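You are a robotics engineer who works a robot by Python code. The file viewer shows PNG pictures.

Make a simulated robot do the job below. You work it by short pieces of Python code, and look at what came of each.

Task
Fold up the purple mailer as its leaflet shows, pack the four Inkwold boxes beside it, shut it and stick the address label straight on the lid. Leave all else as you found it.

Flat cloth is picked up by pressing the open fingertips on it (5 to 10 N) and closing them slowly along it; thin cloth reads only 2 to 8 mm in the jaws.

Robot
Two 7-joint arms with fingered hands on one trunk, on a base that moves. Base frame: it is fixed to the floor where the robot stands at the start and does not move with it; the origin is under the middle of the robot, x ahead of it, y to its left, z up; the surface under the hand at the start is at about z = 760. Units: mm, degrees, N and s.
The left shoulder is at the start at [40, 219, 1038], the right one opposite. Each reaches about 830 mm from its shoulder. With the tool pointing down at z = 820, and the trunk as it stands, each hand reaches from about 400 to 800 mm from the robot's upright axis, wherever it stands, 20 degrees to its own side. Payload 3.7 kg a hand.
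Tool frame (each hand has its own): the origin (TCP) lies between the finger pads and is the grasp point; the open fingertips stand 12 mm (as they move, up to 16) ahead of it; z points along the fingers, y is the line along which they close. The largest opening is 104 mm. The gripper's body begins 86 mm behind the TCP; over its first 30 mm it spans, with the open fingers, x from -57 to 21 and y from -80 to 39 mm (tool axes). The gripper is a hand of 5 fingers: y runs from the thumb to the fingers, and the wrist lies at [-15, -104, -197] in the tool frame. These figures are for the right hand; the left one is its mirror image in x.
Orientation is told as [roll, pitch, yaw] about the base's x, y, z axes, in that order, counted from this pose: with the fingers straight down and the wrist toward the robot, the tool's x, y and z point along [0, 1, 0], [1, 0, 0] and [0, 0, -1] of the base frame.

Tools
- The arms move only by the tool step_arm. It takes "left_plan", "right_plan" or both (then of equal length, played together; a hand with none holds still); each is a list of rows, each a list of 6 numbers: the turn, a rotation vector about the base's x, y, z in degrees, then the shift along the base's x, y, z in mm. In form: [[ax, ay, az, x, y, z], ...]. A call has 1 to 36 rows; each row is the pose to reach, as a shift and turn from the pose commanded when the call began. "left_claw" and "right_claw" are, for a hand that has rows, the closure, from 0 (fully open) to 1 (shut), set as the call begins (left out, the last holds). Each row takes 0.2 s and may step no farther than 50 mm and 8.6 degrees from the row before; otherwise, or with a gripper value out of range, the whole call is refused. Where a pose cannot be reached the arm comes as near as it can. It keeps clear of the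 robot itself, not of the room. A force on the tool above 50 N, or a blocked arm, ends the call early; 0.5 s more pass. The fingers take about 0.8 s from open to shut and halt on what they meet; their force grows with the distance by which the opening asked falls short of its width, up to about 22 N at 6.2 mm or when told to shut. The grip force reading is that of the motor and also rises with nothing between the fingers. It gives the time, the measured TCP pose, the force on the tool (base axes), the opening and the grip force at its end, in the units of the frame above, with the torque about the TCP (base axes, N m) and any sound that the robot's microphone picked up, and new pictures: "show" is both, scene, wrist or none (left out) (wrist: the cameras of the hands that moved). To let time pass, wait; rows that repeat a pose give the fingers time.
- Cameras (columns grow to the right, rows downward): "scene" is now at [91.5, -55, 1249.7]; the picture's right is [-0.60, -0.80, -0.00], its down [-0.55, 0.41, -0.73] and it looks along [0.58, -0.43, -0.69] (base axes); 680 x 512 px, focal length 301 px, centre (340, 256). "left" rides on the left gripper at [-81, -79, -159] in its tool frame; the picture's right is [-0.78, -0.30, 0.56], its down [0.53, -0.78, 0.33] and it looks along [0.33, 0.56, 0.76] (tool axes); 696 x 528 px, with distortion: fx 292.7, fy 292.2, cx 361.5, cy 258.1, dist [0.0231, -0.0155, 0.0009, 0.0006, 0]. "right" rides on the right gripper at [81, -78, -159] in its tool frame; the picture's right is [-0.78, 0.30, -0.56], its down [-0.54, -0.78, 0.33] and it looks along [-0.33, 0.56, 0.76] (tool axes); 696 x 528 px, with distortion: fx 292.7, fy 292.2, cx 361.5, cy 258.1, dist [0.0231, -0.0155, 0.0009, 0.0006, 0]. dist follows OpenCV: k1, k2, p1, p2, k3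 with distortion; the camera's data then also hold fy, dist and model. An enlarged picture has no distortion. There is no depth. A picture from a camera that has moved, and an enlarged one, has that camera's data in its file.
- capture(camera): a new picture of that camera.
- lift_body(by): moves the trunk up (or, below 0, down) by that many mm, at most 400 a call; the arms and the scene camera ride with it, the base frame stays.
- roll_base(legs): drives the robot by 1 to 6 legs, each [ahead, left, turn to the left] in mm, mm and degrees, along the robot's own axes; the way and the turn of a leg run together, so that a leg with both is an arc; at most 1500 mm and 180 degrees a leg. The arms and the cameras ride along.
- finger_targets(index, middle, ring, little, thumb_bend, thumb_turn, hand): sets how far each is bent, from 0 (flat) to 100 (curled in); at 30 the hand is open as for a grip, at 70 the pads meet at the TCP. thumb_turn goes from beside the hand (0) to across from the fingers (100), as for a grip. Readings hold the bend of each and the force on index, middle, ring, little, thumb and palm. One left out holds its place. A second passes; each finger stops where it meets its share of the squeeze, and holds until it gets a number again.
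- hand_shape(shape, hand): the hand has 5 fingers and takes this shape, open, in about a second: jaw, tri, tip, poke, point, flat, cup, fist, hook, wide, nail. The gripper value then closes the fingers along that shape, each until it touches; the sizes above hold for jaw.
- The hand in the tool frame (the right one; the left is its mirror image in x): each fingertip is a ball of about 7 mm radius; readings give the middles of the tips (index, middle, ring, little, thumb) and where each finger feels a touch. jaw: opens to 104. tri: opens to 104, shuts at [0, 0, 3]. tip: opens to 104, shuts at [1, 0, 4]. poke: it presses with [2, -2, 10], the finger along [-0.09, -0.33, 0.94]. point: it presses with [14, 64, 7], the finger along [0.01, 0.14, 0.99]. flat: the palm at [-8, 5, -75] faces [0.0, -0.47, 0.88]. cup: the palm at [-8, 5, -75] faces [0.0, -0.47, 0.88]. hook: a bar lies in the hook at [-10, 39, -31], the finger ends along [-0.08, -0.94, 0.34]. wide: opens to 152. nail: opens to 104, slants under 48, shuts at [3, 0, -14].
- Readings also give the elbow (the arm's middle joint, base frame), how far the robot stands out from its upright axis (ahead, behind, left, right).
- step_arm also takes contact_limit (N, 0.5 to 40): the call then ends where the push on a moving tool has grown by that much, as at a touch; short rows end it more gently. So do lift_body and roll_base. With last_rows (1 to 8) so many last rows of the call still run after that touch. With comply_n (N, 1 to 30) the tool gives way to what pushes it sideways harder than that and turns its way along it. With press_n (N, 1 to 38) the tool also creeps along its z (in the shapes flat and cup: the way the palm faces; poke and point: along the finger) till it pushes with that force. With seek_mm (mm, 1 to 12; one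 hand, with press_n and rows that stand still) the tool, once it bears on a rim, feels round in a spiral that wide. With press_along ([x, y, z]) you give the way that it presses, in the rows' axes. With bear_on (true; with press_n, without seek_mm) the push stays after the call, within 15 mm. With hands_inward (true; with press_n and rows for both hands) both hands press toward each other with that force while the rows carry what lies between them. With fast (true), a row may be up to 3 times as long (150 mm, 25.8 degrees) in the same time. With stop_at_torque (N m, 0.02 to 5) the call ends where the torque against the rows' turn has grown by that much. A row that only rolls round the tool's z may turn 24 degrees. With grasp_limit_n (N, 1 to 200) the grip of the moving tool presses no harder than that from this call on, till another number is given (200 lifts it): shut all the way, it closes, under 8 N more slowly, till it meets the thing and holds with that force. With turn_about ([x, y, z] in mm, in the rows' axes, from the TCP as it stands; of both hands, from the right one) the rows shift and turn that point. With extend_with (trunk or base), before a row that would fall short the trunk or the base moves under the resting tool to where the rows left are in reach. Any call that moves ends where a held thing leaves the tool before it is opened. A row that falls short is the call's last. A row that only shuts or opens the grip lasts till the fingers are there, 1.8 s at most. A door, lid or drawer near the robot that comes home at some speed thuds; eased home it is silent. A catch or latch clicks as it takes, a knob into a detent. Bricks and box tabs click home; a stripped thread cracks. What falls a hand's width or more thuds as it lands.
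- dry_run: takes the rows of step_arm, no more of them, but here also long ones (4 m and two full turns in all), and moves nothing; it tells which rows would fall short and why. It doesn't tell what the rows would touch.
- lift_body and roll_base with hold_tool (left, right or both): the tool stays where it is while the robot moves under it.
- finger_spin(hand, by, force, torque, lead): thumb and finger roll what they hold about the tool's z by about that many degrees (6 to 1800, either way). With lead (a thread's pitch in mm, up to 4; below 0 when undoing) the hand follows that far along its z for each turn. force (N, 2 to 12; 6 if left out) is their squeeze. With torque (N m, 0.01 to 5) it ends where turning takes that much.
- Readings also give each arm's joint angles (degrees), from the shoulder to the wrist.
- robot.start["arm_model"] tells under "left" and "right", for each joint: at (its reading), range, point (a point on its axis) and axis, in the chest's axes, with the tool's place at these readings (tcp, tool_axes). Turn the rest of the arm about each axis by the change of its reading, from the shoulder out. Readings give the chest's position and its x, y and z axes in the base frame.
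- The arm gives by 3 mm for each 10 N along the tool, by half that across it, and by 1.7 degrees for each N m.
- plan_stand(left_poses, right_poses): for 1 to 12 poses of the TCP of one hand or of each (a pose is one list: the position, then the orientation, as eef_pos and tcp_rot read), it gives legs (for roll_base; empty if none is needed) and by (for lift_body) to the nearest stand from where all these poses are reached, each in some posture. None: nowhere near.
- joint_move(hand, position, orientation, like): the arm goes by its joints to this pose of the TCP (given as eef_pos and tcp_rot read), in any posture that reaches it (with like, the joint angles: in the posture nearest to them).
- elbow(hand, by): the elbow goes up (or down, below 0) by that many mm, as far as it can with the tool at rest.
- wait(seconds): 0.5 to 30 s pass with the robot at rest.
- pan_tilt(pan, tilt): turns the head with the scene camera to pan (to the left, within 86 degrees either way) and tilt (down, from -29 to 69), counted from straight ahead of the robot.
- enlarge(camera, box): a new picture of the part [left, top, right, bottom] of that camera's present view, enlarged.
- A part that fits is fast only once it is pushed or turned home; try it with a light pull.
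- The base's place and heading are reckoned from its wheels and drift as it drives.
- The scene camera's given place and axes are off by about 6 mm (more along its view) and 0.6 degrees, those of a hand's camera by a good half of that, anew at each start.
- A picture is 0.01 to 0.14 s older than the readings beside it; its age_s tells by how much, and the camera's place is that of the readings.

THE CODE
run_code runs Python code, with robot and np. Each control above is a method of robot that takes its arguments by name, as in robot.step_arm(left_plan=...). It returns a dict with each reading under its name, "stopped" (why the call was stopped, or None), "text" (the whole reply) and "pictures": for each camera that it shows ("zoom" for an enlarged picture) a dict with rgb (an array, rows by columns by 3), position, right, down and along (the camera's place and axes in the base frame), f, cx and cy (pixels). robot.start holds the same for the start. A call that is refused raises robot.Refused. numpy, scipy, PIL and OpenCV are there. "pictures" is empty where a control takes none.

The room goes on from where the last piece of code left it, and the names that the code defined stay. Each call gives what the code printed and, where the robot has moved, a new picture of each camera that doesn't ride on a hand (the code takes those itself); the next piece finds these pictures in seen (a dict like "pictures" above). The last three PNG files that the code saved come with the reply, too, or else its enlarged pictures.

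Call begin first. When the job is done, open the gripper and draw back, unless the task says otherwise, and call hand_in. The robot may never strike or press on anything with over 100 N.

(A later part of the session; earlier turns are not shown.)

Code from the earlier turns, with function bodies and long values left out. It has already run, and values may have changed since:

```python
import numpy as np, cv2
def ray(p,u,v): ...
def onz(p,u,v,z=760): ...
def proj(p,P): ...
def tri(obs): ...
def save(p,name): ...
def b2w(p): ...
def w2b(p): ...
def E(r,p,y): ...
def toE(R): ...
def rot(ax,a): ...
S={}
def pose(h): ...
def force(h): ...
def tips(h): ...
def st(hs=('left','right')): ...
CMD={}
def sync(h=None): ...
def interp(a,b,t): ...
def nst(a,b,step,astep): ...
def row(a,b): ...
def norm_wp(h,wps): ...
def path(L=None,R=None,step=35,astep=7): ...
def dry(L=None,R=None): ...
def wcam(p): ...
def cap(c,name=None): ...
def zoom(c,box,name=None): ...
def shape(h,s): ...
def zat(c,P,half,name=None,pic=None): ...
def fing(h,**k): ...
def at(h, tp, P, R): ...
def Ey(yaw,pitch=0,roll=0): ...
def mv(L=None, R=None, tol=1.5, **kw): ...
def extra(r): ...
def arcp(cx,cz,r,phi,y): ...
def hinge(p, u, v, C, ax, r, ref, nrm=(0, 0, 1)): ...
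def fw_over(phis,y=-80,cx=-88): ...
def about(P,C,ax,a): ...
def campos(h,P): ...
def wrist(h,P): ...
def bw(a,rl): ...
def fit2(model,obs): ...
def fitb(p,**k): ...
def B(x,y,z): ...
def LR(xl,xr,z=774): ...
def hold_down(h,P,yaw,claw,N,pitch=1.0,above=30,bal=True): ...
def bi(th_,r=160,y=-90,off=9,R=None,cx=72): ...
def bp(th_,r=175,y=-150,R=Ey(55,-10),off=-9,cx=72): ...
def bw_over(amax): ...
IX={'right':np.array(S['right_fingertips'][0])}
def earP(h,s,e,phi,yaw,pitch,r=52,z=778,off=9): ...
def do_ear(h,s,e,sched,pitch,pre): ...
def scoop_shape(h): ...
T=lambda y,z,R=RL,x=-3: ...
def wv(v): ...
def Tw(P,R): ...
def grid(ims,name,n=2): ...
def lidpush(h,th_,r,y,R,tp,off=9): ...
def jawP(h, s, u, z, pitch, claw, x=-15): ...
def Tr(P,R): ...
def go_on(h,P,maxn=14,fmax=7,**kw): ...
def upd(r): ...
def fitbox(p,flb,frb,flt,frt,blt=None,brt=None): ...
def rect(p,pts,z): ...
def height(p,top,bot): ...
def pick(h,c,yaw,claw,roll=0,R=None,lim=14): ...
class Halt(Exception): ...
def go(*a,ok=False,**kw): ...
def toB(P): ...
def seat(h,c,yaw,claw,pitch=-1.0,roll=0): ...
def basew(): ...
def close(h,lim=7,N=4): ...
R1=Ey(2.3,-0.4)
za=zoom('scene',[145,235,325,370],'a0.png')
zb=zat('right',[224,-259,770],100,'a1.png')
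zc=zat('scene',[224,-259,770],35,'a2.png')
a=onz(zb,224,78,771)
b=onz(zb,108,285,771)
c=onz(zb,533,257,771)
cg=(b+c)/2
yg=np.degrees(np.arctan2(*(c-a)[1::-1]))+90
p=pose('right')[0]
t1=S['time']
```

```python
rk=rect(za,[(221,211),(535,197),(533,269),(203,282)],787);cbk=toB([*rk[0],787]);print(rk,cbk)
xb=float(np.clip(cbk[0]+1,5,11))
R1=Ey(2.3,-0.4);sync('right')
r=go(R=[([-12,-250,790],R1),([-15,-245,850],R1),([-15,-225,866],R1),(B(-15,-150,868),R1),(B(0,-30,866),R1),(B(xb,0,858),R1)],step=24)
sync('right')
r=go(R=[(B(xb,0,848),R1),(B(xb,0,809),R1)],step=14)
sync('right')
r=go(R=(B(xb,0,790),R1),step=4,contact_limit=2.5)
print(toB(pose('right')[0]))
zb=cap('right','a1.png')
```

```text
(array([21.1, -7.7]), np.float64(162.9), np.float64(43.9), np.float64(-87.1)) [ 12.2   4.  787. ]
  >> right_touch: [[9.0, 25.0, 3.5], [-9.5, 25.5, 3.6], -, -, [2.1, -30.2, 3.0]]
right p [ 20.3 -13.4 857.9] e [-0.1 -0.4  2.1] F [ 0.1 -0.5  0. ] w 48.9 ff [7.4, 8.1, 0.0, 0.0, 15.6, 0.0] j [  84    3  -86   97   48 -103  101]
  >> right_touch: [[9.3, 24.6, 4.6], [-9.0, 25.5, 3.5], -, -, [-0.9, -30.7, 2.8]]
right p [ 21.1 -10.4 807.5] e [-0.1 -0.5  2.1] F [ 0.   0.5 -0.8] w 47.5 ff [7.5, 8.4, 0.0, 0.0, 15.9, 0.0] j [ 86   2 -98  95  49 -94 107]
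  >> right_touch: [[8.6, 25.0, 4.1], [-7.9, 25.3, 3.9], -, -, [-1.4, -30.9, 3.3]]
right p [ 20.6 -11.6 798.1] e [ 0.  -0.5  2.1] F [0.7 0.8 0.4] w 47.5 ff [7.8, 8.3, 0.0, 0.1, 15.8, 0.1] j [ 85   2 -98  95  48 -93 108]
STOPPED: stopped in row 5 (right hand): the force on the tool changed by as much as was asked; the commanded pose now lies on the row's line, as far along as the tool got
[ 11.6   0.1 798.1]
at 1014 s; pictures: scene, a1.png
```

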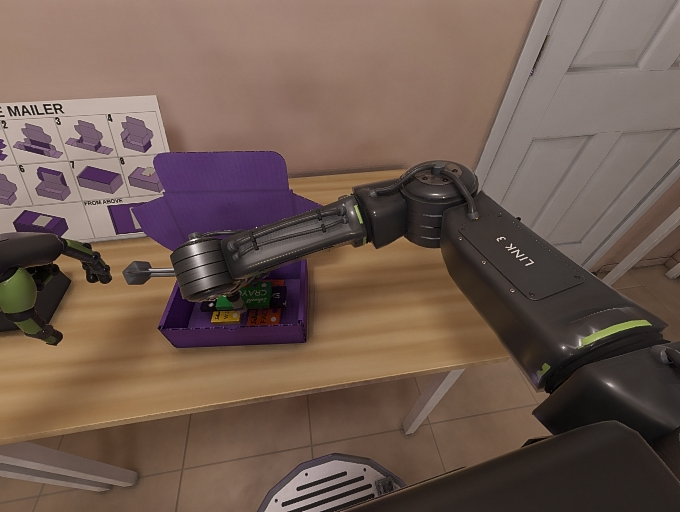

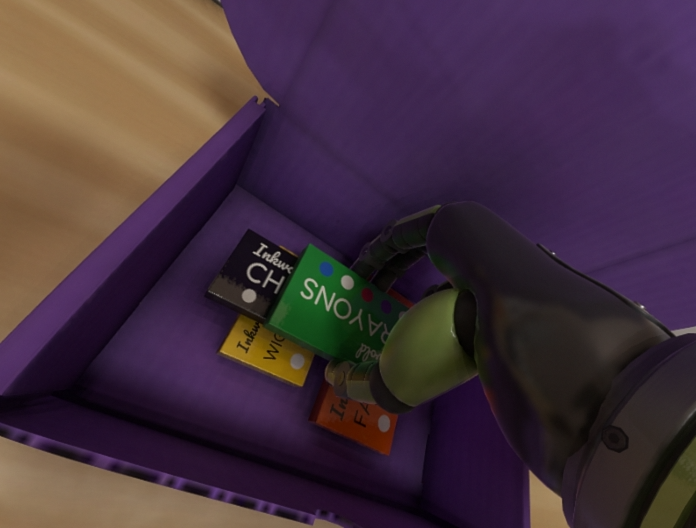

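```python
r=go(R=(None,),rc=0.44,hold=3)
r=go(R=[(CMD['right'][0]+[0,0,15],None)],step=5,quiet=True)
r=go(R=[(B(0,0,890),None),(B(-35,-160,900),Ey(10,0)),([-10,-460,930],Ey(50,0))],step=40,quiet=True)
za=zoom('scene',[145,235,325,370],'a0.png')
r=upd(robot.roll_base(legs=[[20,190,0],[0,0,-13]]));print(r['stopped'],basew())
sync('left');sync('right');st()
upd(robot.pan_tilt(pan=0,tilt=48))
zb=zoom('scene',[0,70,260,266],'a1.png')
```

```text
>> right_touch: [-, [-8.9, 65.7, -35.8], -, -, -]
right p [ 20.  -10.3 799.3] e [-0.1 -0.5  2.1] F [-1.6 -1.2 -1.1] w 60.1 ff [0.0, 0.6, 0.1, 0.1, 0.0, 0.0] j [ 85   3 -98  96  48 -93 108]
None (np.float64(-440.0821625307367), np.float64(-8.824410590530887), 1.4999999999999964)
left p [-62.7 241.7 951.1] e [ -0.1   0.1 -16.9] F [ 0.7  1.  -0.1] w 74.4 ff [0.1, 0.1, 0.0, 0.0, 0.1, 0.0] j [ 90  78 -70 135  80 -75  40]
right p [ -71.9 -188.6  912.3] e [ 0.3  0.4 12. ] F [ 0.6 -0.1 -0.3] w 58.9 ff [0.0, 0.0, 0.0, 0.0, 0.0, 0.0] j [ 94  65 -83 144  66 -81  70]
at 1022 s; pictures: scene, a0.png, a1.png
```

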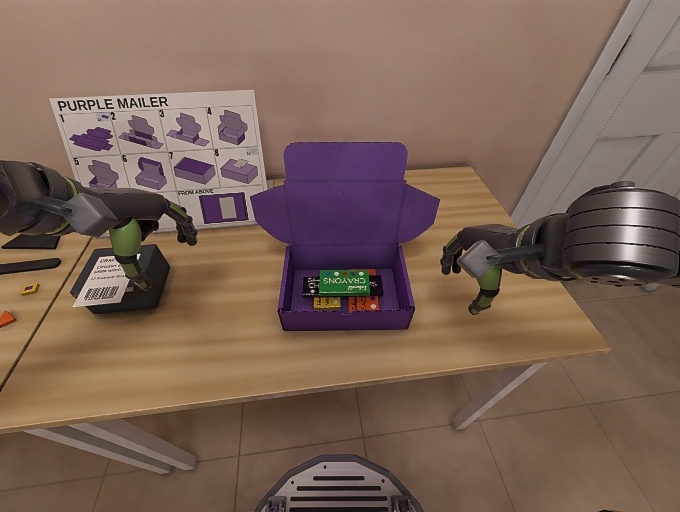

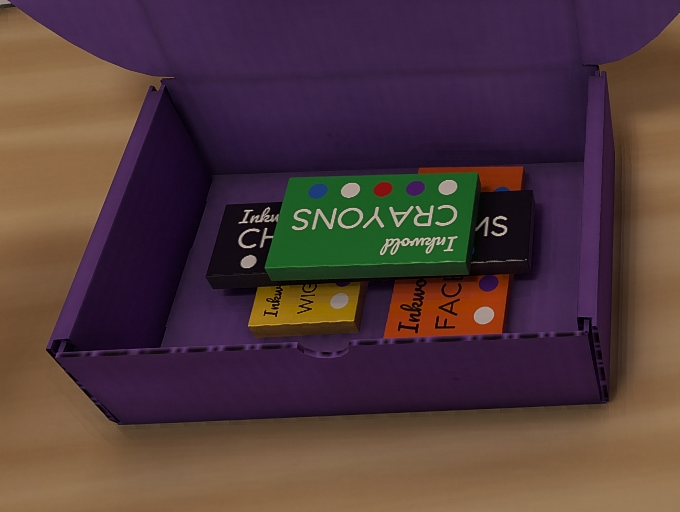

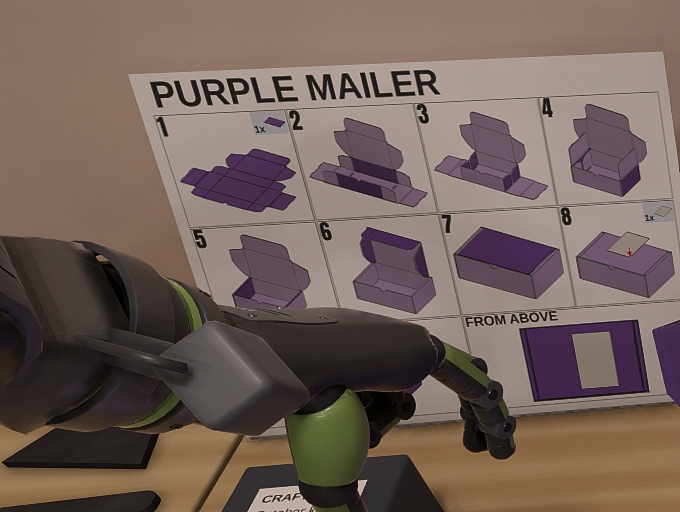

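```python
zb=zoom('scene',[125,145,225,220],'a1.png')
zs=zoom('scene',[220,130,490,345],'a0.png')
r=mv(R=([-40,-330,900],Ey(70,0)),quiet=True)
zr=cap('right','a2.png')
```

```text
at 1026 s; pictures: scene, a1.png, a0.png, a2.png
```

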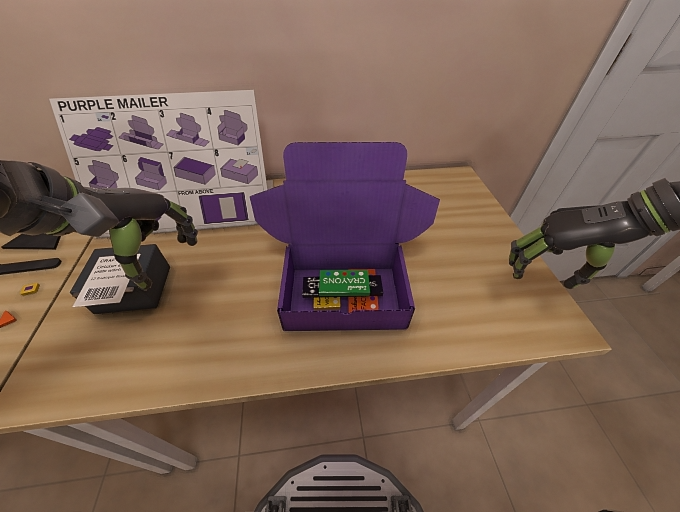

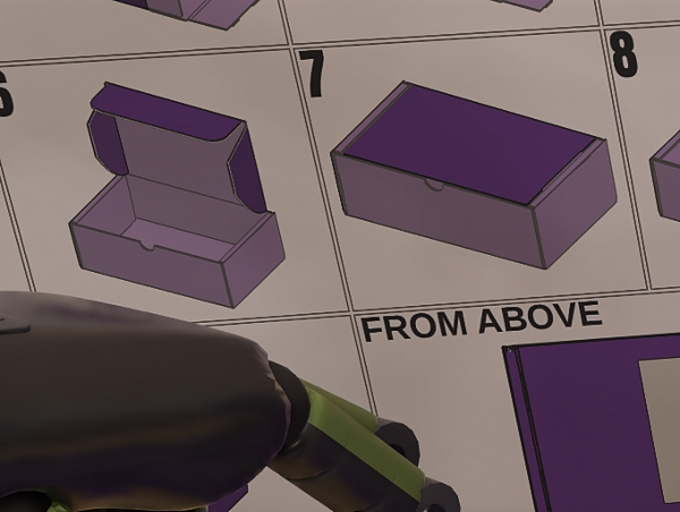

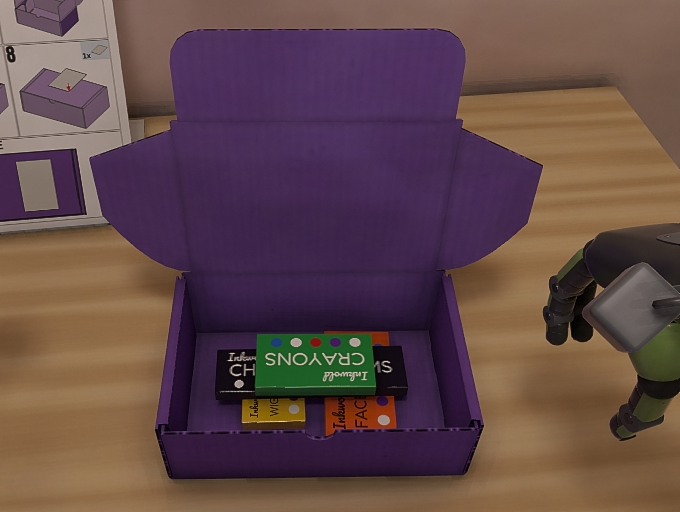

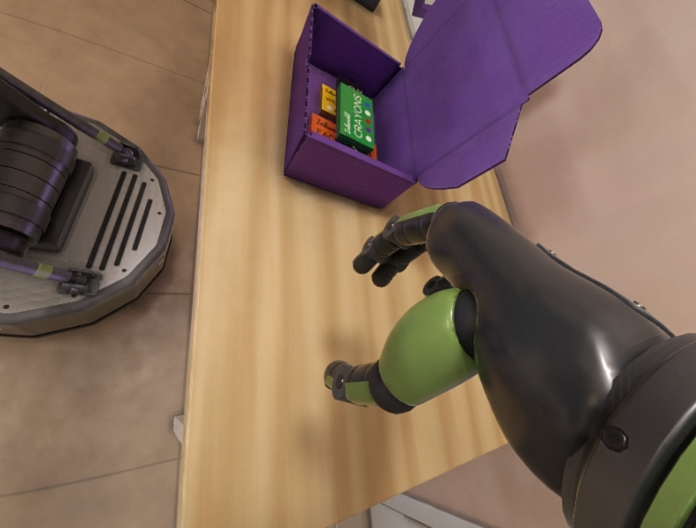

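```python
zr2=zoom('right',[370,0,630,197],'a2.png')
print(fitbox(zs,(170,478),(466,473),(155,430),(485,425),(177,273),(451,271)))
```

```text
[[-65.8, 99.9], [-55.4, -133.4], [-67.3, 100.2], [-57.2, -134.5], [87.8, 107.0], [96.3, -127.3]]
(array([ 15.71, -13.59]), np.float64(2.405787489846171), np.float64(2.749330211820137))
at 1026 s; pictures: a2.png
```

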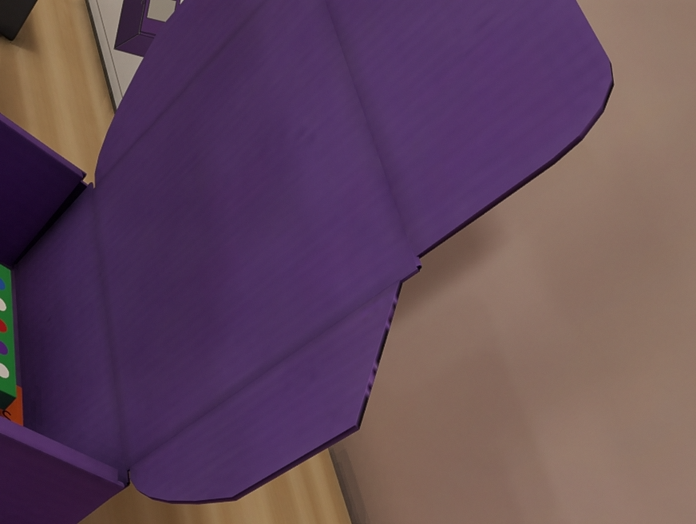

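```python
pts={'lid R top':((463,120),(420,258)),'flapR root top':((461,129),(401,282)),'flapR tip top':((543,166),(358,426)),'flapR tip low':((527,223),(236,497)),'hinge R':((443,269),(128,470)),'hinge L':((190,271),(94,186)),'tuckR top':((440,29),(610,63)),'tuckR side':((465,55),(580,140)),'tuck root R':((456,119),(417,255))}
for k,(a,b) in pts.items():
    P,e=tri([(zs,*a),(zr2,*b)]);print(k,P.round(1),toB(P),np.round(e,1))
for k,(a,b) in {'frb':((466,473),(284,175)),'frt':((485,425),(292,166)),'flt':((155,430),(297,42))}.items():
    print(k,onz(zs,*a,761 if k=='frb' else 834))
print(onz(zr,383,208,761),onz(zr,284,175,761),onz(zr,314,4,761))
```

```text
lid R top [  99.2 -113.5  982.8] [  86.6 -104.5  982.8] [0. 0.]
flapR root top [ 102.4 -114.1  973.3] [  89.8 -105.2  973.3] [0.1 0.1]
flapR tip top [  89.3 -175.4  951.6] [  74.5 -166.1  951.6] [0.1 0.1]
flapR tip low [  85.9 -175.2  899.4] [  71.1 -165.7  899.4] [0.1 0.1]
hinge R [  89.6 -118.8  840.2] [  76.7 -109.5  840.2] [2. 2.]
hinge L [ 80.6  94.2 840.4] [ 75.3 103.7 840.4] [2.6 2.6]
tuckR top [ 104.6  -88.9 1047.5] [  92.8  -80.1 1047.5] [0.1 0.1]
tuckR side [ 104.3 -108.2 1031.8] [  91.8  -99.4 1031.8] [2. 2.]
tuck root R [ 101.5 -108.9  981.7] [  89.  -100.   981.7] [0.3 0.3]
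frb [ -55.44 -133.36  761.  ]
frt [ -57.18 -134.45  834.  ]
flt [-67.34 100.17 834.  ]
[  91.67 -123.22  761.  ] [ -63.35 -133.87  761.  ] [-55.76 254.38 761.  ]
at 1026 s; pictures: none, as the robot has not moved
```

```python
BC=np.array([11.,-13.]);BA=2.6
HX,HZ=76.,835.
def LP(th,s,off,y):
    # point on lid: th from closed, s along lid, off toward the outside
    t=np.radians(th); return B(HX-s*np.cos(t)+off*np.sin(t),y,HZ+s*np.sin(t)+off*np.cos(t))
def TP(th,phi,r,off,y):
    t=np.radians(th);u=np.radians(th-phi)
    return B(HX-143*np.cos(t)-r*np.cos(u)+off*np.sin(u),y,HZ+143*np.sin(t)+r*np.sin(u)+off*np.cos(u))
shape('left','point');fing('left',index=0);upd(robot.wait(seconds=2))
r=go(R=(None,),rc=0.0,hold=3,quiet=True)
print(S['left_fingertips'],S['right_fingertips'],IX)
IL=np.array(S['left_fingertips'][0]);FR=(np.array(S['right_fingertips'][0])+np.array(S['right_fingertips'][1]))/2
RLb=Ey(-35,-40)
dry(L=[at('left',IL,LP(92,122,-60,20),RLb),at('left',IL,LP(92,122,-9,5),RLb)])
dry(R=[at('right',FR,TP(93,a,55,9,5),Ey(BA+10,0)) for a in (-15,0,30,60,100)])
zl=cap('left','a1.png')
```

```text
[[-10.9, 91.9, -18.7], [10.3, -6.2, -56.8], [24.6, -10.0, -61.6], [36.7, -9.7, -66.4], [-18.8, 29.9, -26.0]] [[9.5, 57.4, 4.8], [-9.3, 58.8, 3.2], [-24.9, -7.7, -56.0], [-35.4, -8.6, -61.9], [-0.4, -58.6, 2.1]] {'right': array([ 11.7,  95.9, -24.2]), 'left': array([-12.,  95., -24.])}
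every row is in reach
left fingertips at the last pose, as now bent (base frame): [[487.0, -568.0, 957.0], [468.0, -467.0, 922.0], [479.0, -456.0, 924.0], [489.0, -449.0, 927.0], [460.0, -523.0, 922.0]]
every row is in reach
right fingertips at the last pose, as now bent (base frame): [[450.0, -539.0, 981.0], [446.0, -557.0, 981.0], [378.0, -550.0, 1041.0], [374.0, -560.0, 1047.0], [338.0, -509.0, 983.0]]
at 1033 s; pictures: scene, a1.png
```

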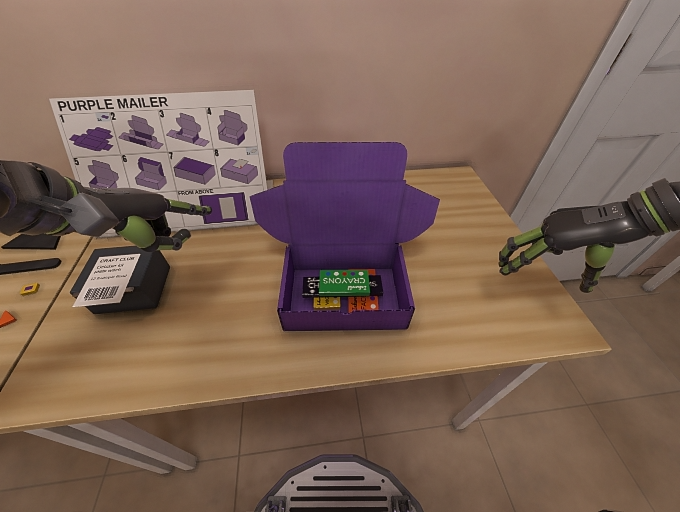

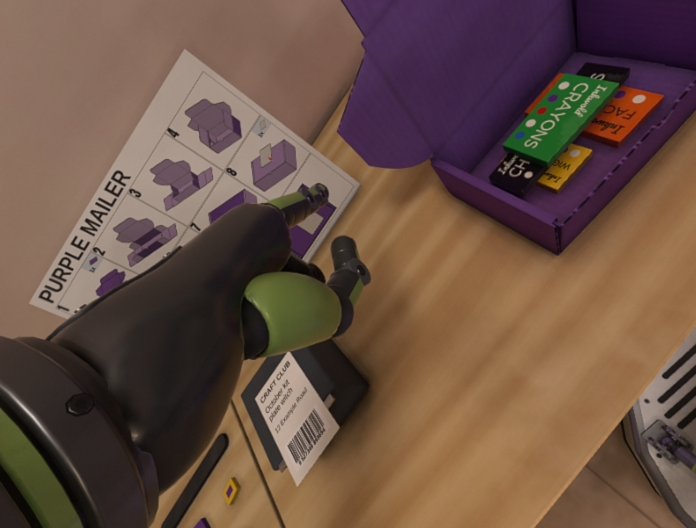

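```python
upd(robot.wait(seconds=1));IL=np.array(S['left_fingertips'][0]);print(IL)
r=mv(L=[at('left',IL,[0,150,965],Ey(-30,-25)),at('left',IL,LP(93,123,-50,15),RLb)])
r=mv(L=at('left',IL,LP(93,123,-20,3),RLb),step=15)
RRb=Ey(BA+5,0)
r=mv(R=[([0,-280,1060],Ey(45,0)),at('right',FR,TP(94,0,110,30,-60),Ey(15,0)),at('right',FR,TP(94,0,100,28,3),RRb)])
print(toB(tips('left')[0]),toB(tips('right')[0]),toB(tips('right')[1]),S['chest position'])
zl=cap('left','a1.png');zr=cap('right','a2.png')
```

```text
[-11.   92.3 -20.3]
!! far off {'left': np.float64(173.60932969264633)}
  >> left hand out of reach, approached as far as the arm can: row 5 (row 5: joint 4 at its end (1 is at the shoulder); short by 13.0 mm and 6.0 degrees)
left p [-57.7 205.7 916.3] e [ -0.7 -19.8 -27.3] F [ 0.2 -0.1  0.7] w 45.7 ff [0.1, 0.0, 0.0, 0.0, 0.0, 0.0] j [ 77  88 -77 144  56 -41  42]
left p [ 31.9  33.8 884.4] e [  0.3 -39.8 -35.2] F [ 0.6 -0.4  0.1] w 48.4 ff [0.0, 0.1, 0.1, 0.0, 0.0, 0.0] j [ 58  50 -76 130   1 -43  69]
right p [  75.5  -13.7 1078.9] e [ 0.  -0.1  7.6] F [-0.4 -0.   0.1] w 103.0 ff [0.0, 0.1, 0.0, 0.1, 0.1, 0.0] j [116  19 -86  89  81 -87  65]
[ 61.6   4.5 958. ] [ 120.8   10.9 1074.2] [ 123.8   -7.7 1075.8] [40.6, -299.1, 1068.4]
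at 1045 s; pictures: scene, a1.png, a2.png
```

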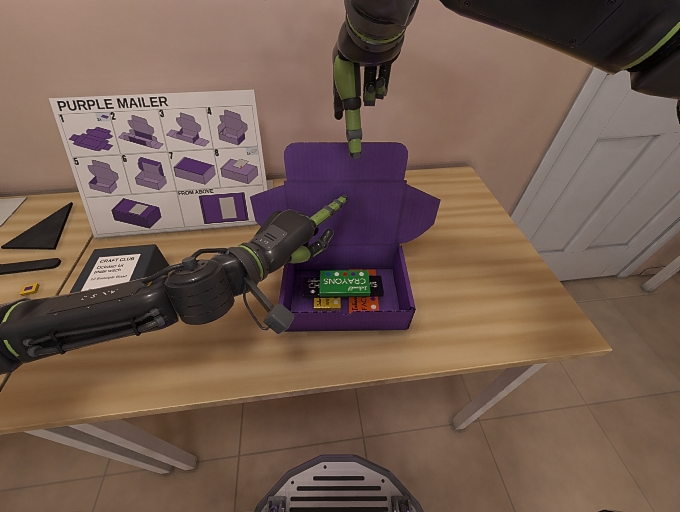

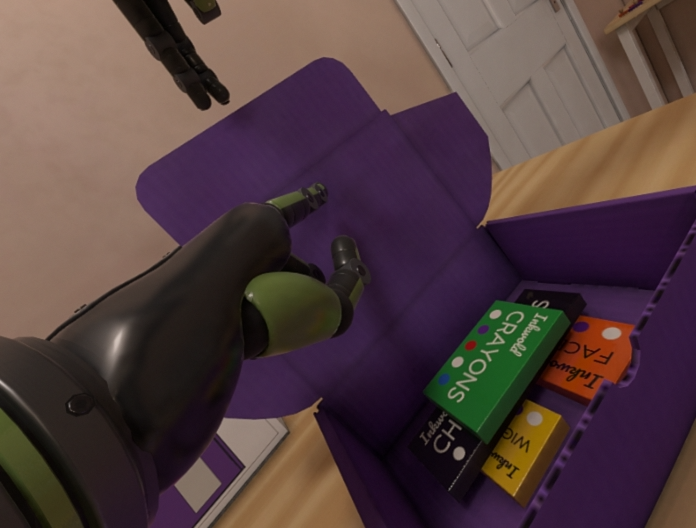

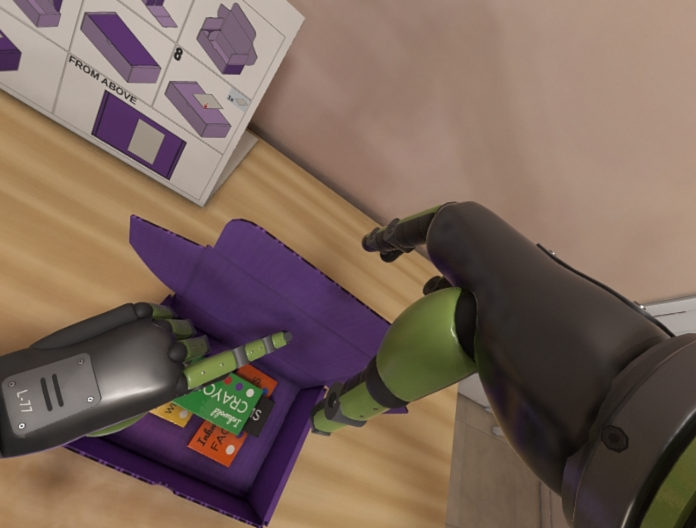

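```python
_mv=mv
def mv(L=None,R=None,**kw):
    tg={h:norm_wp(h,w)[-1][0] for h,w in (('left',L),('right',R)) if w is not None}
    r=_mv(L=L,R=R,**kw)
    for h in tg:
        if not r['stopped'] and np.linalg.norm(pose(h)[0]-tg[h])>12: raise Halt('fell short '+h)
    return r
r=mv(L=at('left',IL,LP(93,123,-9,2),RLb),R=at('right',FR,TP(94.5,0,55,20,2),RRb),step=10)
print(toB(tips('left')[0]),toB(tips('right')[0]),toB(tips('right')[1]))
zl=zoom('left',[130,20,480,286],'a1.png');zr=zoom('right',[110,170,450,428],'a2.png')
```

```text
left p [ 43.2  34.3 883.3] e [  0.  -39.8 -34.8] F [-0.1 -0.2 -0.6] w 47.8 ff [0.1, 0.0, 0.1, 0.0, 0.0, 0.0] j [ 59  50 -76 128   2 -41  69]
right p [  65.   -14.3 1036.6] e [ 0.4 -0.2  7.6] F [0.2 0.6 0.4] w 103.0 ff [0.1, 0.0, 0.1, 0.1, 0.1, 0.0] j [112  22 -87  97  77 -85  70]
[ 73.5   2.3 958.1] [ 110.2   10.8 1032.1] [ 113.3   -7.8 1033.5]
at 1048 s; pictures: scene, a1.png, a2.png
```

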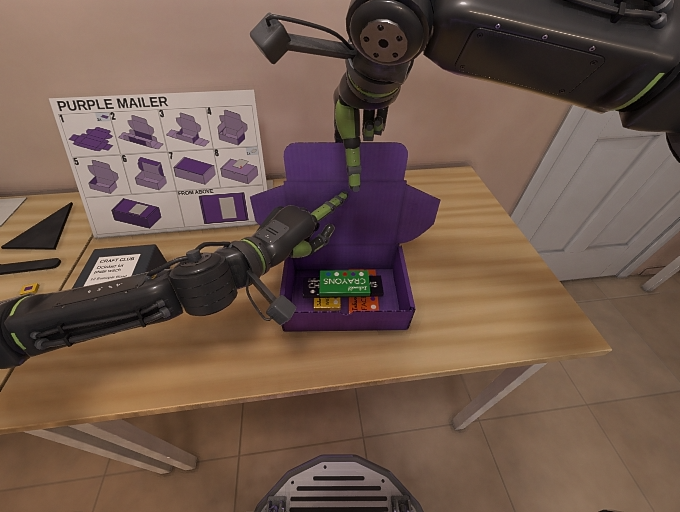

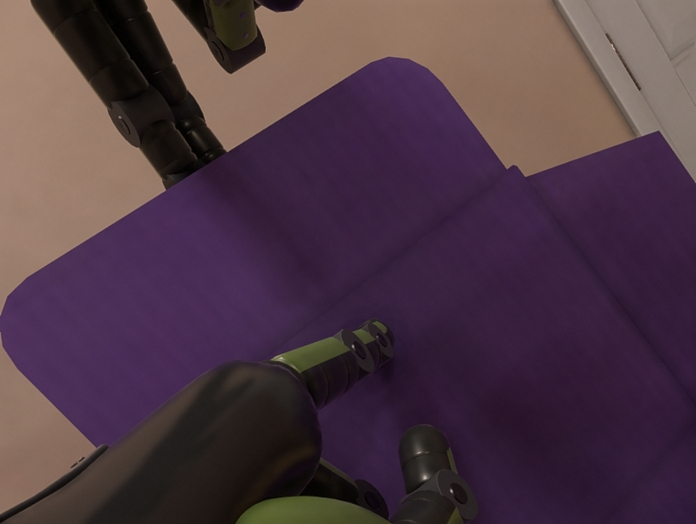

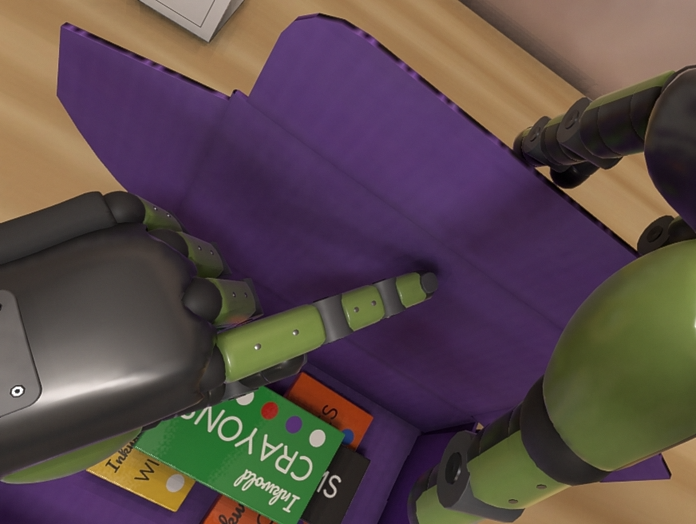

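```python
def tsweep(sched,th=93.5):
    for phi,r_ in sched:
        r=go(R=at('right',FR,TP(th,phi,r_,9,2),RRb),step=4,quiet=True)
        print(phi,r_,toB(tips('right')[0]),'FR',force('right').round(1),S['right_finger forces'][:2],'FL',force('left').round(1),S['left_finger forces'][0])
        if np.linalg.norm(force('right'))>11: raise Halt('force')
tsweep([(0,56),(12,55),(24,52),(36,50),(48,49)])
zl=cap('left','a1.png');zr=cap('right','a2.png')
```

```text
0 56 [  95.8    8.8 1033.2] FR [ 1.5 -0.6  1.1] [1.2, 0.1] FL [-1.6  1.  -0.1] 1.8
12 55 [  85.    10.4 1034.5] FR [ 2.  -0.3  0.8] [2.4, 0.1] FL [-3.3 -0.3 -0.5] 2.8
24 52 [  77.4   10.  1033.3] FR [ 1.4 -0.9  2.8] [2.6, 0.0] FL [-1.2  0.2 -1.1] 2.1
36 50 [  68.    12.4 1028.5] FR [ 2.8 -0.5  2.8] [3.5, 1.0] FL [-4.4  0.4 -0.3] 4.7
48 49 [  58.6   10.7 1023.6] FR [ 4.  -0.4  5.5] [4.6, 1.3] FL [-6.2  0.2 -0.6] 6.0
at 1054 s; pictures: scene, a1.png, a2.png
```

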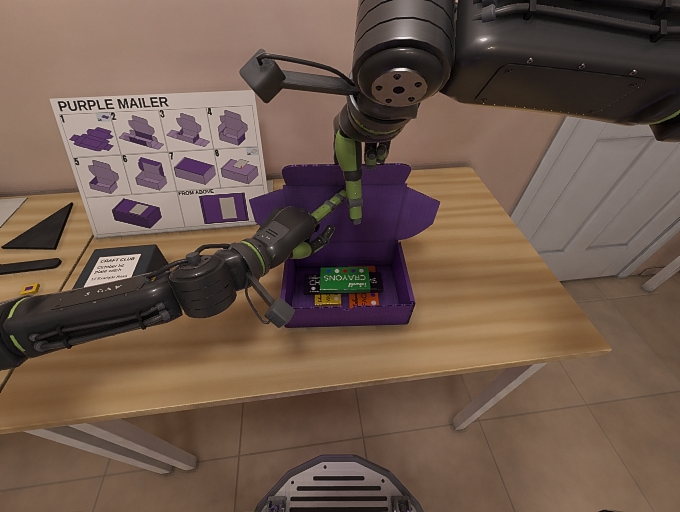

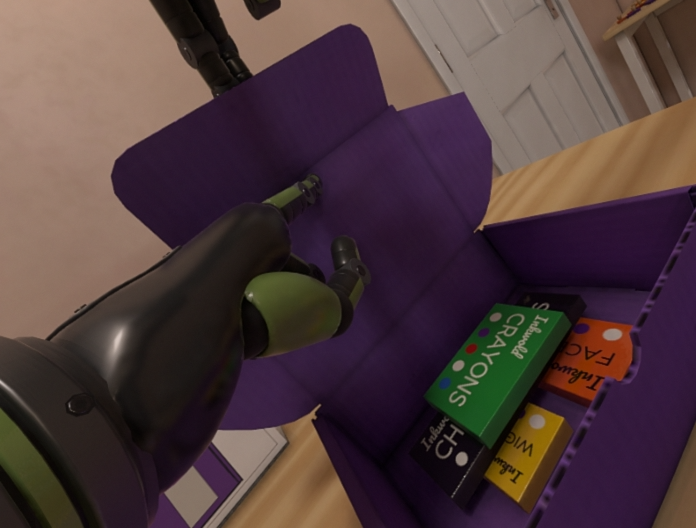

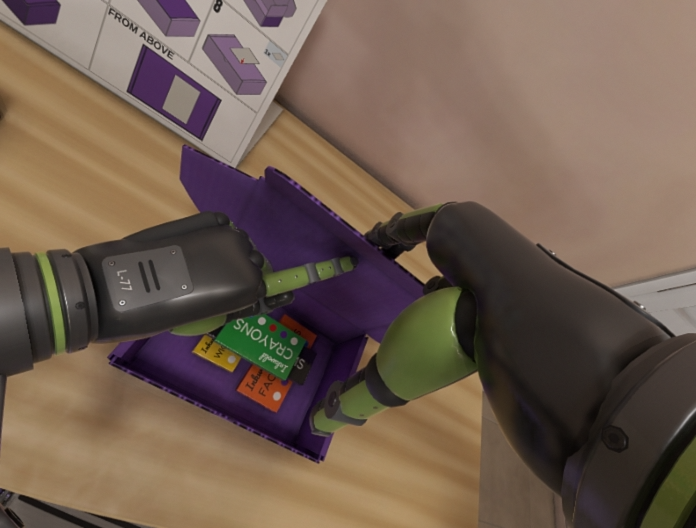

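```python
tsweep([(60,49),(72,49),(84,50),(92,50)])
print(toB(tips('left')[0]))
zl=zoom('left',[60,40,520,389],'a1.png');zs=zoom('scene',[230,140,470,340],'a0.png');zr=cap('right','a2.png')
```

```text
60 49 [  43.3    8.9 1013.8] FR [4.5 0.6 3.2] [5.3, 0.0] FL [-6.8 -0.1 -0.3] 6.3
72 49 [  37.4    9.  1005.6] FR [4.6 1.1 3.5] [5.0, 0.0] FL [-4.  -0.5  0.1] 5.1
84 50 [ 32.9  10.  995.9] FR [4.2 0.2 3.2] [4.4, 0.3] FL [-5.6  0.1  0. ] 5.3
92 50 [ 26.7   9.7 988.7] FR [3.2 0.2 4.1] [3.1, 1.0] FL [-4.5  0.4  0.2] 4.2
[ 70.4   0.4 965.5]
at 1058 s; pictures: scene, a1.png, a0.png, a2.png
```

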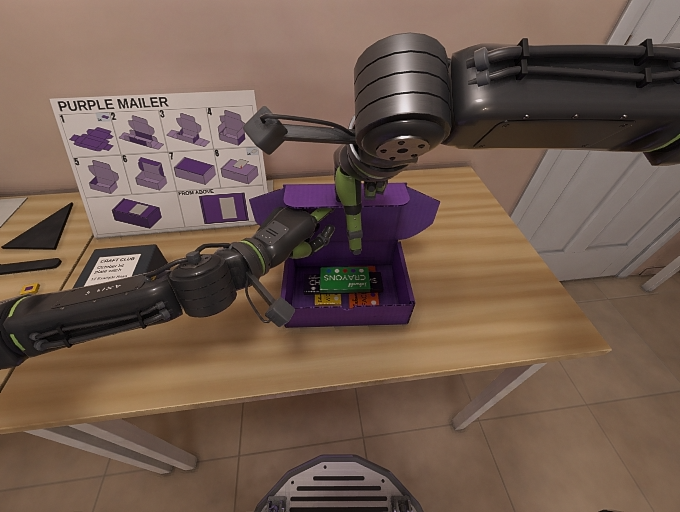

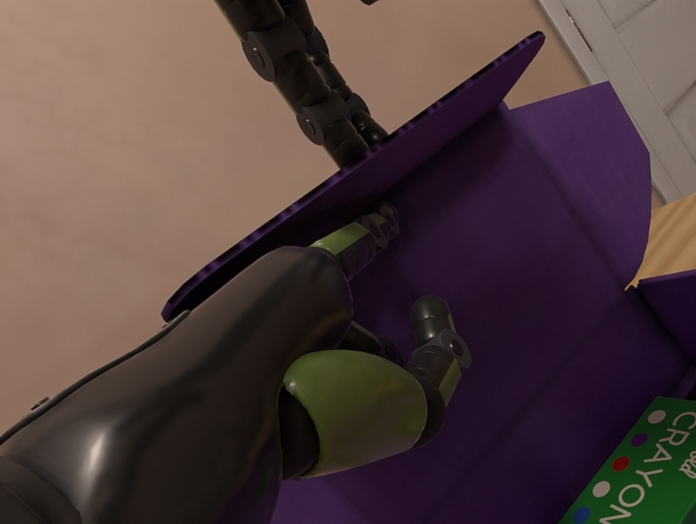

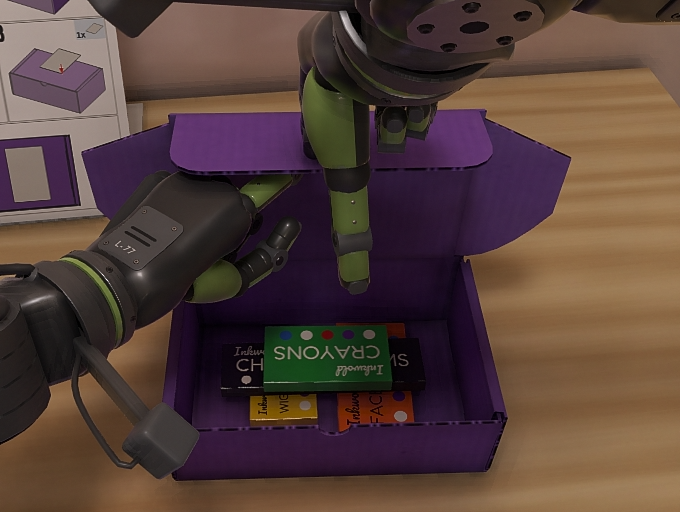

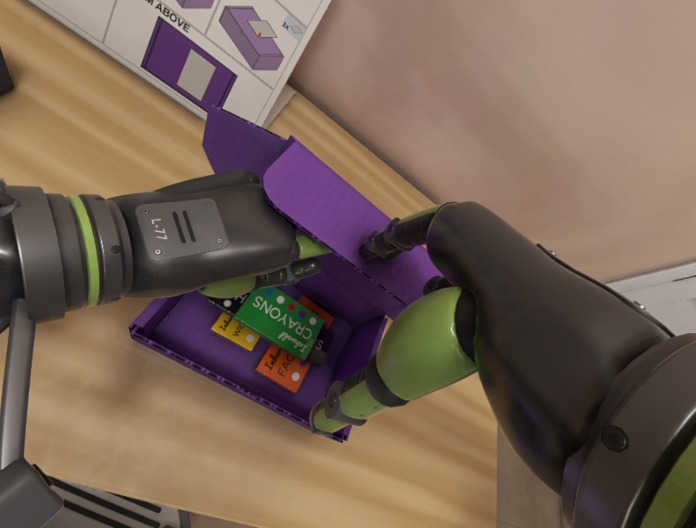

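```python
r=go(L=(CMD['left'][0]+[2,0,-16],None),step=4,quiet=True)
pr=CMD['right'][0].copy()
r=go(R=(pr+[3,0,-11],None),step=3,quiet=True,hold=2)
print(toB(tips('right')[0]),toB(tips('left')[0]),force('right'),S['right_finger forces'],force('left'),S['left_finger forces'])
zl=zoom('left',[60,40,520,389],'a1.png')
for dx,dz in [(3,-5),(3,2),(6,10),(10,18),(16,26),(24,34),(34,42)]:
    r=go(R=(pr+[dx,0,dz],None),step=4,quiet=True,hold=2)
    print(toB(tips('right')[0]),np.round(S['right_finger forces'][:2],1),np.round(S['left_finger forces'][0],1))
zl2=zoom('left',[60,40,520,389],'a2.png')
```

```text
[ 36.5  12.5 979.4] [ 73.9  -0.1 948.2] [0.27 0.88 4.  ] [0.0, 4.4, 0.0, 0.0, 0.0, 0.1] [-1.4   0.53 -0.6 ] [1.5, 0.0, 0.0, 0.0, 0.0, 0.0]
[ 33.6  11.4 983.9] [0.1 3.1] 0.0
[ 35.2  10.9 991.5] [0.  1.8] 0.1
[ 37.9  10.6 999.2] [0.1 0.8] 0.1
[  40.9   10.9 1007.7] [0.  0.1] 0.0
[  48.2   11.4 1015.4] [0. 0.] 0.0
[  56.8    9.8 1021.7] [0. 0.] 0.0
[  66.9   11.1 1030.2] [0. 0.] 0.1
at 1069 s; pictures: scene, a1.png, a2.png
```

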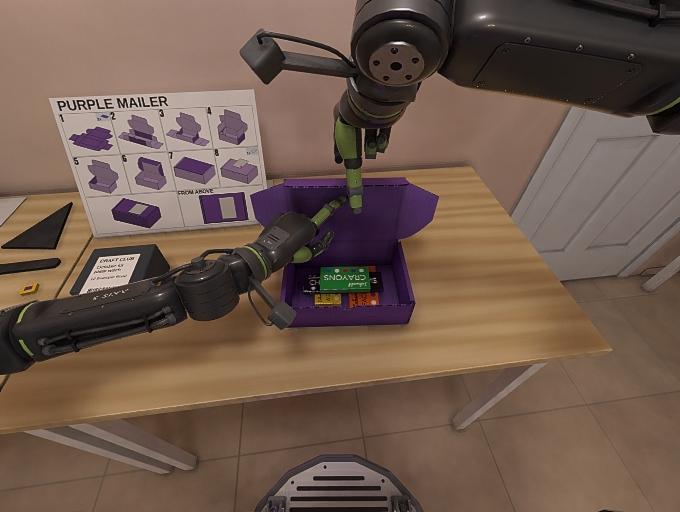

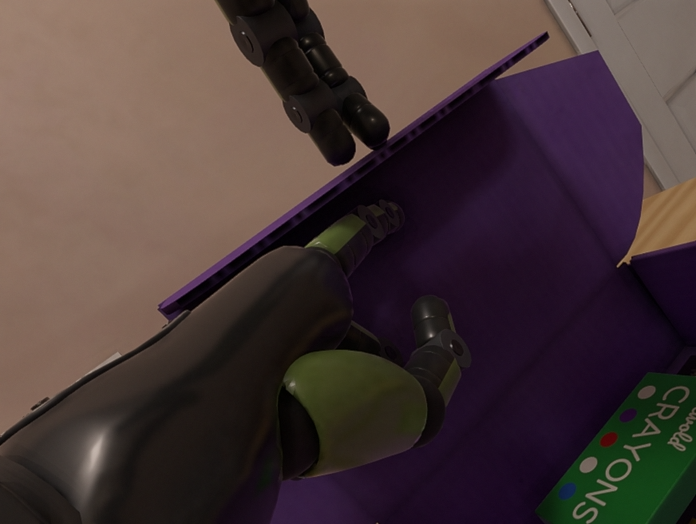

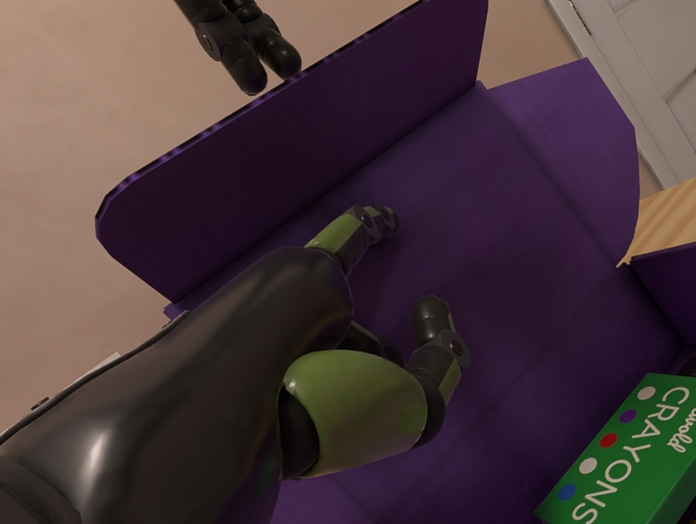

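```python
r=mv(R=[(CMD['right'][0]+[0,0,30],None),([30,-200,1060],Ey(30,0)),([-20,-330,960],Ey(70,0))],quiet=True)
r=mv(L=[at('left',IL,LP(93,112,-60,20),RLb),at('left',IL,[30,150,985],Ey(-40,-15)),([-20,230,930],Ey(-55,0))],quiet=True)
shape('left','jaw');shape('right','point');fing('right',index=0)
r=go(L=(None,),lc=0.9,hold=5,quiet=True)
zs=zoom('scene',[220,130,490,345],'a0.png');zr=cap('right','a2.png');zl=cap('left','a1.png')
```

```text
at 1085 s; pictures: scene, a0.png, a2.png, a1.png
```

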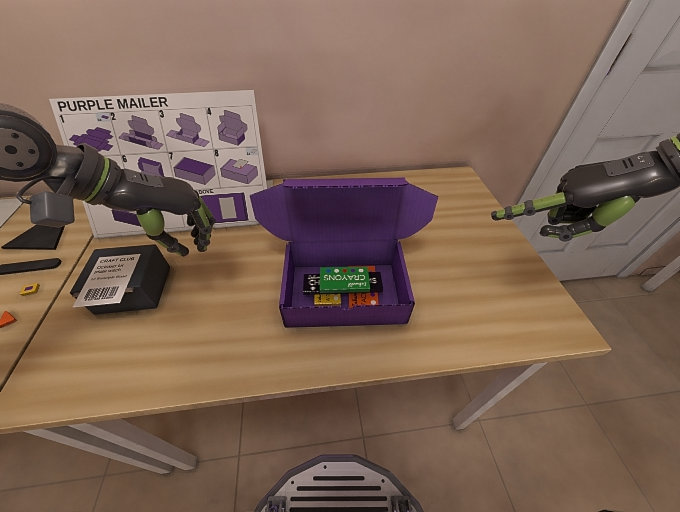

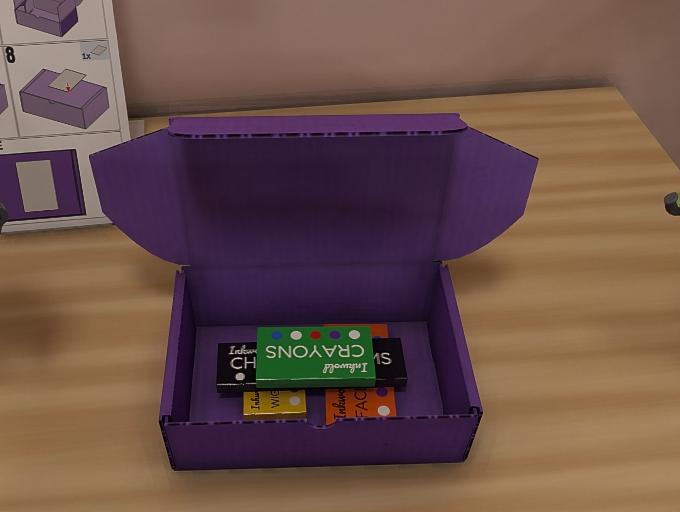

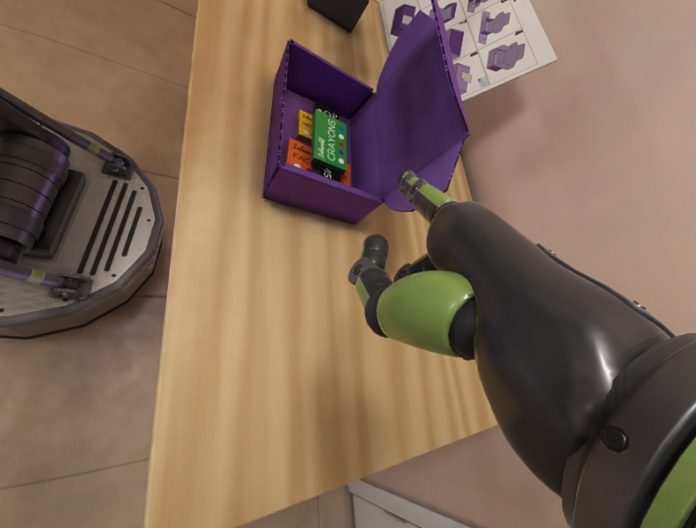

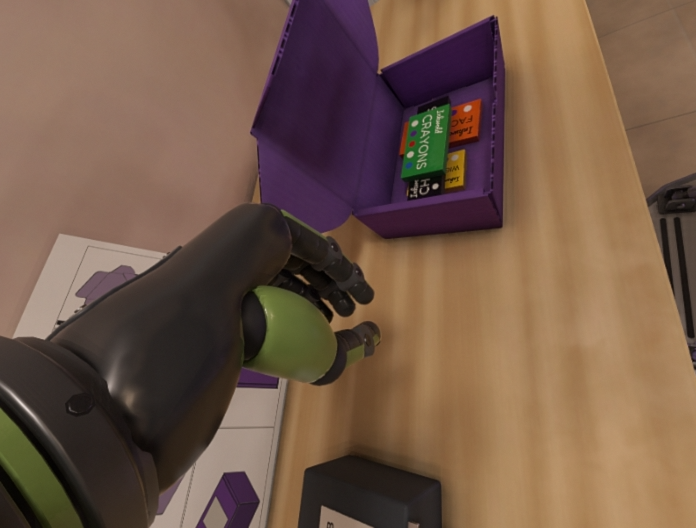

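```python
print(fitbox(zs,(173,470),(465,463),(159,419),(484,414),(179,266),(449,263)))
o=[onz(zr,264,197,761),onz(zr,355,223,761),onz(zl,503,227,761),onz(zl,385,238,761)];print(np.round(o,1))
print(fit2([(-76.5,-115),(76.5,-115),(-76.5,115),(76.5,115)],o))
print(tri([(zs,462,114),(zr,469,133)]),tri([(zs,168,119),(zl,251,131)]))
print(rect(zs,[(257,327),(372,324),(376,380),(256,382)],798))
upd(robot.wait(seconds=1));IR=np.array(S['right_fingertips'][0]);print(IR,S['left_fingertips'])
```

```text
[[-58.2, 98.2], [-46.1, -134.2], [-57.5, 98.4], [-47.4, -135.7], [97.0, 106.1], [106.6, -127.3]]
(array([ 25.03, -14.53]), np.float64(2.680504897298484), np.float64(2.69338559274874))
[[ -50.3 -134.7  761. ]
 [ 100.4 -124.2  761. ]
 [ -62.2   95.2  761. ]
 [  91.7  103.1  761. ]]
(array([ 19.89, -15.13]), np.float64(2.8463702039050744), np.float64(1.997247030393737))
(array([ 107.14, -114.33,  983.24]), [0.10808822579480344, 0.10808822579459586]) (array([ 98.64,  95.17, 983.7 ]), [2.192037037206584, 2.1920370372065334])
(array([ 33.8, -12.9]), np.float64(98.5), np.float64(58.8), np.float64(-87.0))
[ 11.8  99.6 -26.8] [[-6.0, 13.1, 3.4], [11.2, 11.2, 3.6], [27.3, 13.0, -0.3], [43.1, 15.6, -11.7], [0.2, -12.7, 3.3]]
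at 1086 s; pictures: scene
```

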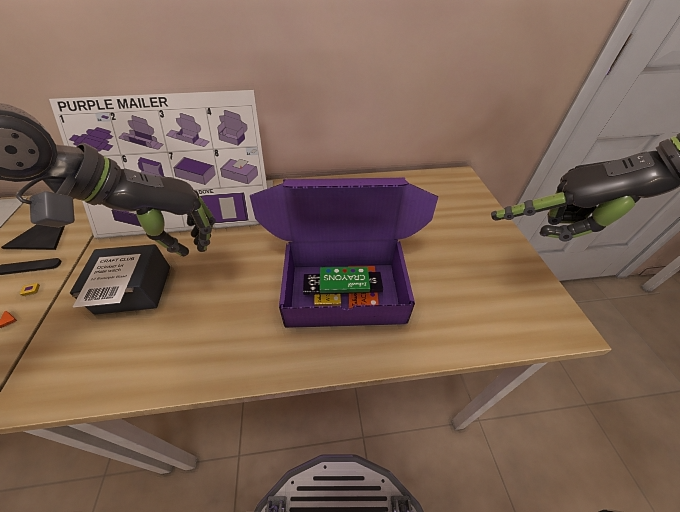

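```python
BC=np.array([20.3,-15.]);BA=2.8
def press_stack(h,yaw,N,xb=9,yb=0):
    K=lambda w:{('L' if h=='left' else 'R'):w}
    ck={('lc' if h=='left' else 'rc'):0.9}
    Rr=Ey(yaw,0.5)
    mv(**K([(B(-35,yb+(150 if h=='left' else -150),890),Ey(yaw+(-20 if h=='left' else 20),0)),(B(-10,yb,880),Rr),(B(xb,yb,850),Rr),(B(xb,yb,818),Rr)]),**ck,quiet=True)
    go(**K((B(xb,yb,798),Rr)),step=3,contact_limit=3,quiet=True)
    go(**K((None,)),hold=6,press_n=N,bear_on=True)
def FP(sg,phi,r,off,s,th=92.4):
    # dust flap point; sg=-1 right,+1 left; off behind the flap
    a=np.radians(phi)
    return LP(th,s,-r*np.sin(a)+off*np.cos(a),sg*(102+r*np.cos(a)+off*np.sin(a)))
press_stack('left',-10,18,yb=-5)
RRf=Ey(88+BA,-15)
r=mv(R=[at('right',IR,B(100,-250,915),RRf),at('right',IR,FP(-1,0,49,18,72),RRf)],step=20)
st('left');print(toB(tips('right')[0]))
zs=zoom('scene',[260,130,560,356],'a0.png');zr=cap('right','a2.png')
```

```text
>> left_touch: [[-10.2, 12.7, 12.4], -, -, -, [-3.1, -16.3, 12.1]]
left p [ 31.9 -19.9 810.9] e [ -0.3   0.3 -10.4] F [-2.5  2.1 18.6] w 10.1 ff [5.5, 0.0, 0.0, 0.0, 12.5, 0.1] j [ 86  20 -96 108  48 -77  82]
!! far off {'right': np.float64(99.4795033018239)}
  >> left_touch: [[-10.2, 12.7, 12.3], [7.7, 11.3, 11.2], -, -, [-3.9, -17.1, 11.5]]
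  >> right hand out of reach, approached as far as the arm can: row 10 (row 10: the arm is stretched; short by 6.0 mm and 1.0 degrees)
right p [ 140.4 -348.6  868.6] e [ -0.1 -14.7  90. ] F [ 0.5 -0.2  0. ] w 52.7 ff [0.1, 0.0, 0.0, 0.1, 0.0, 0.0] j [  85   33  -72   12  124 -104 -104]
Traceback (most recent call last):
  File "code177", line 15, in <module>
    r=mv(R=[at('right',IR,B(100,-250,915),RRf),at('right',IR,FP(-1,0,49,18,72),RRf)],step=20)
  File "code171", line 6, in mv
    if not r['stopped'] and np.linalg.norm(pose(h)[0]-tg[h])>12: raise Halt('fell short '+h)
                                                                 ^^^^^^^^^^^^^^^^^^^^^^^^^^^
Halt: fell short right
at 1096 s; pictures: scene
```

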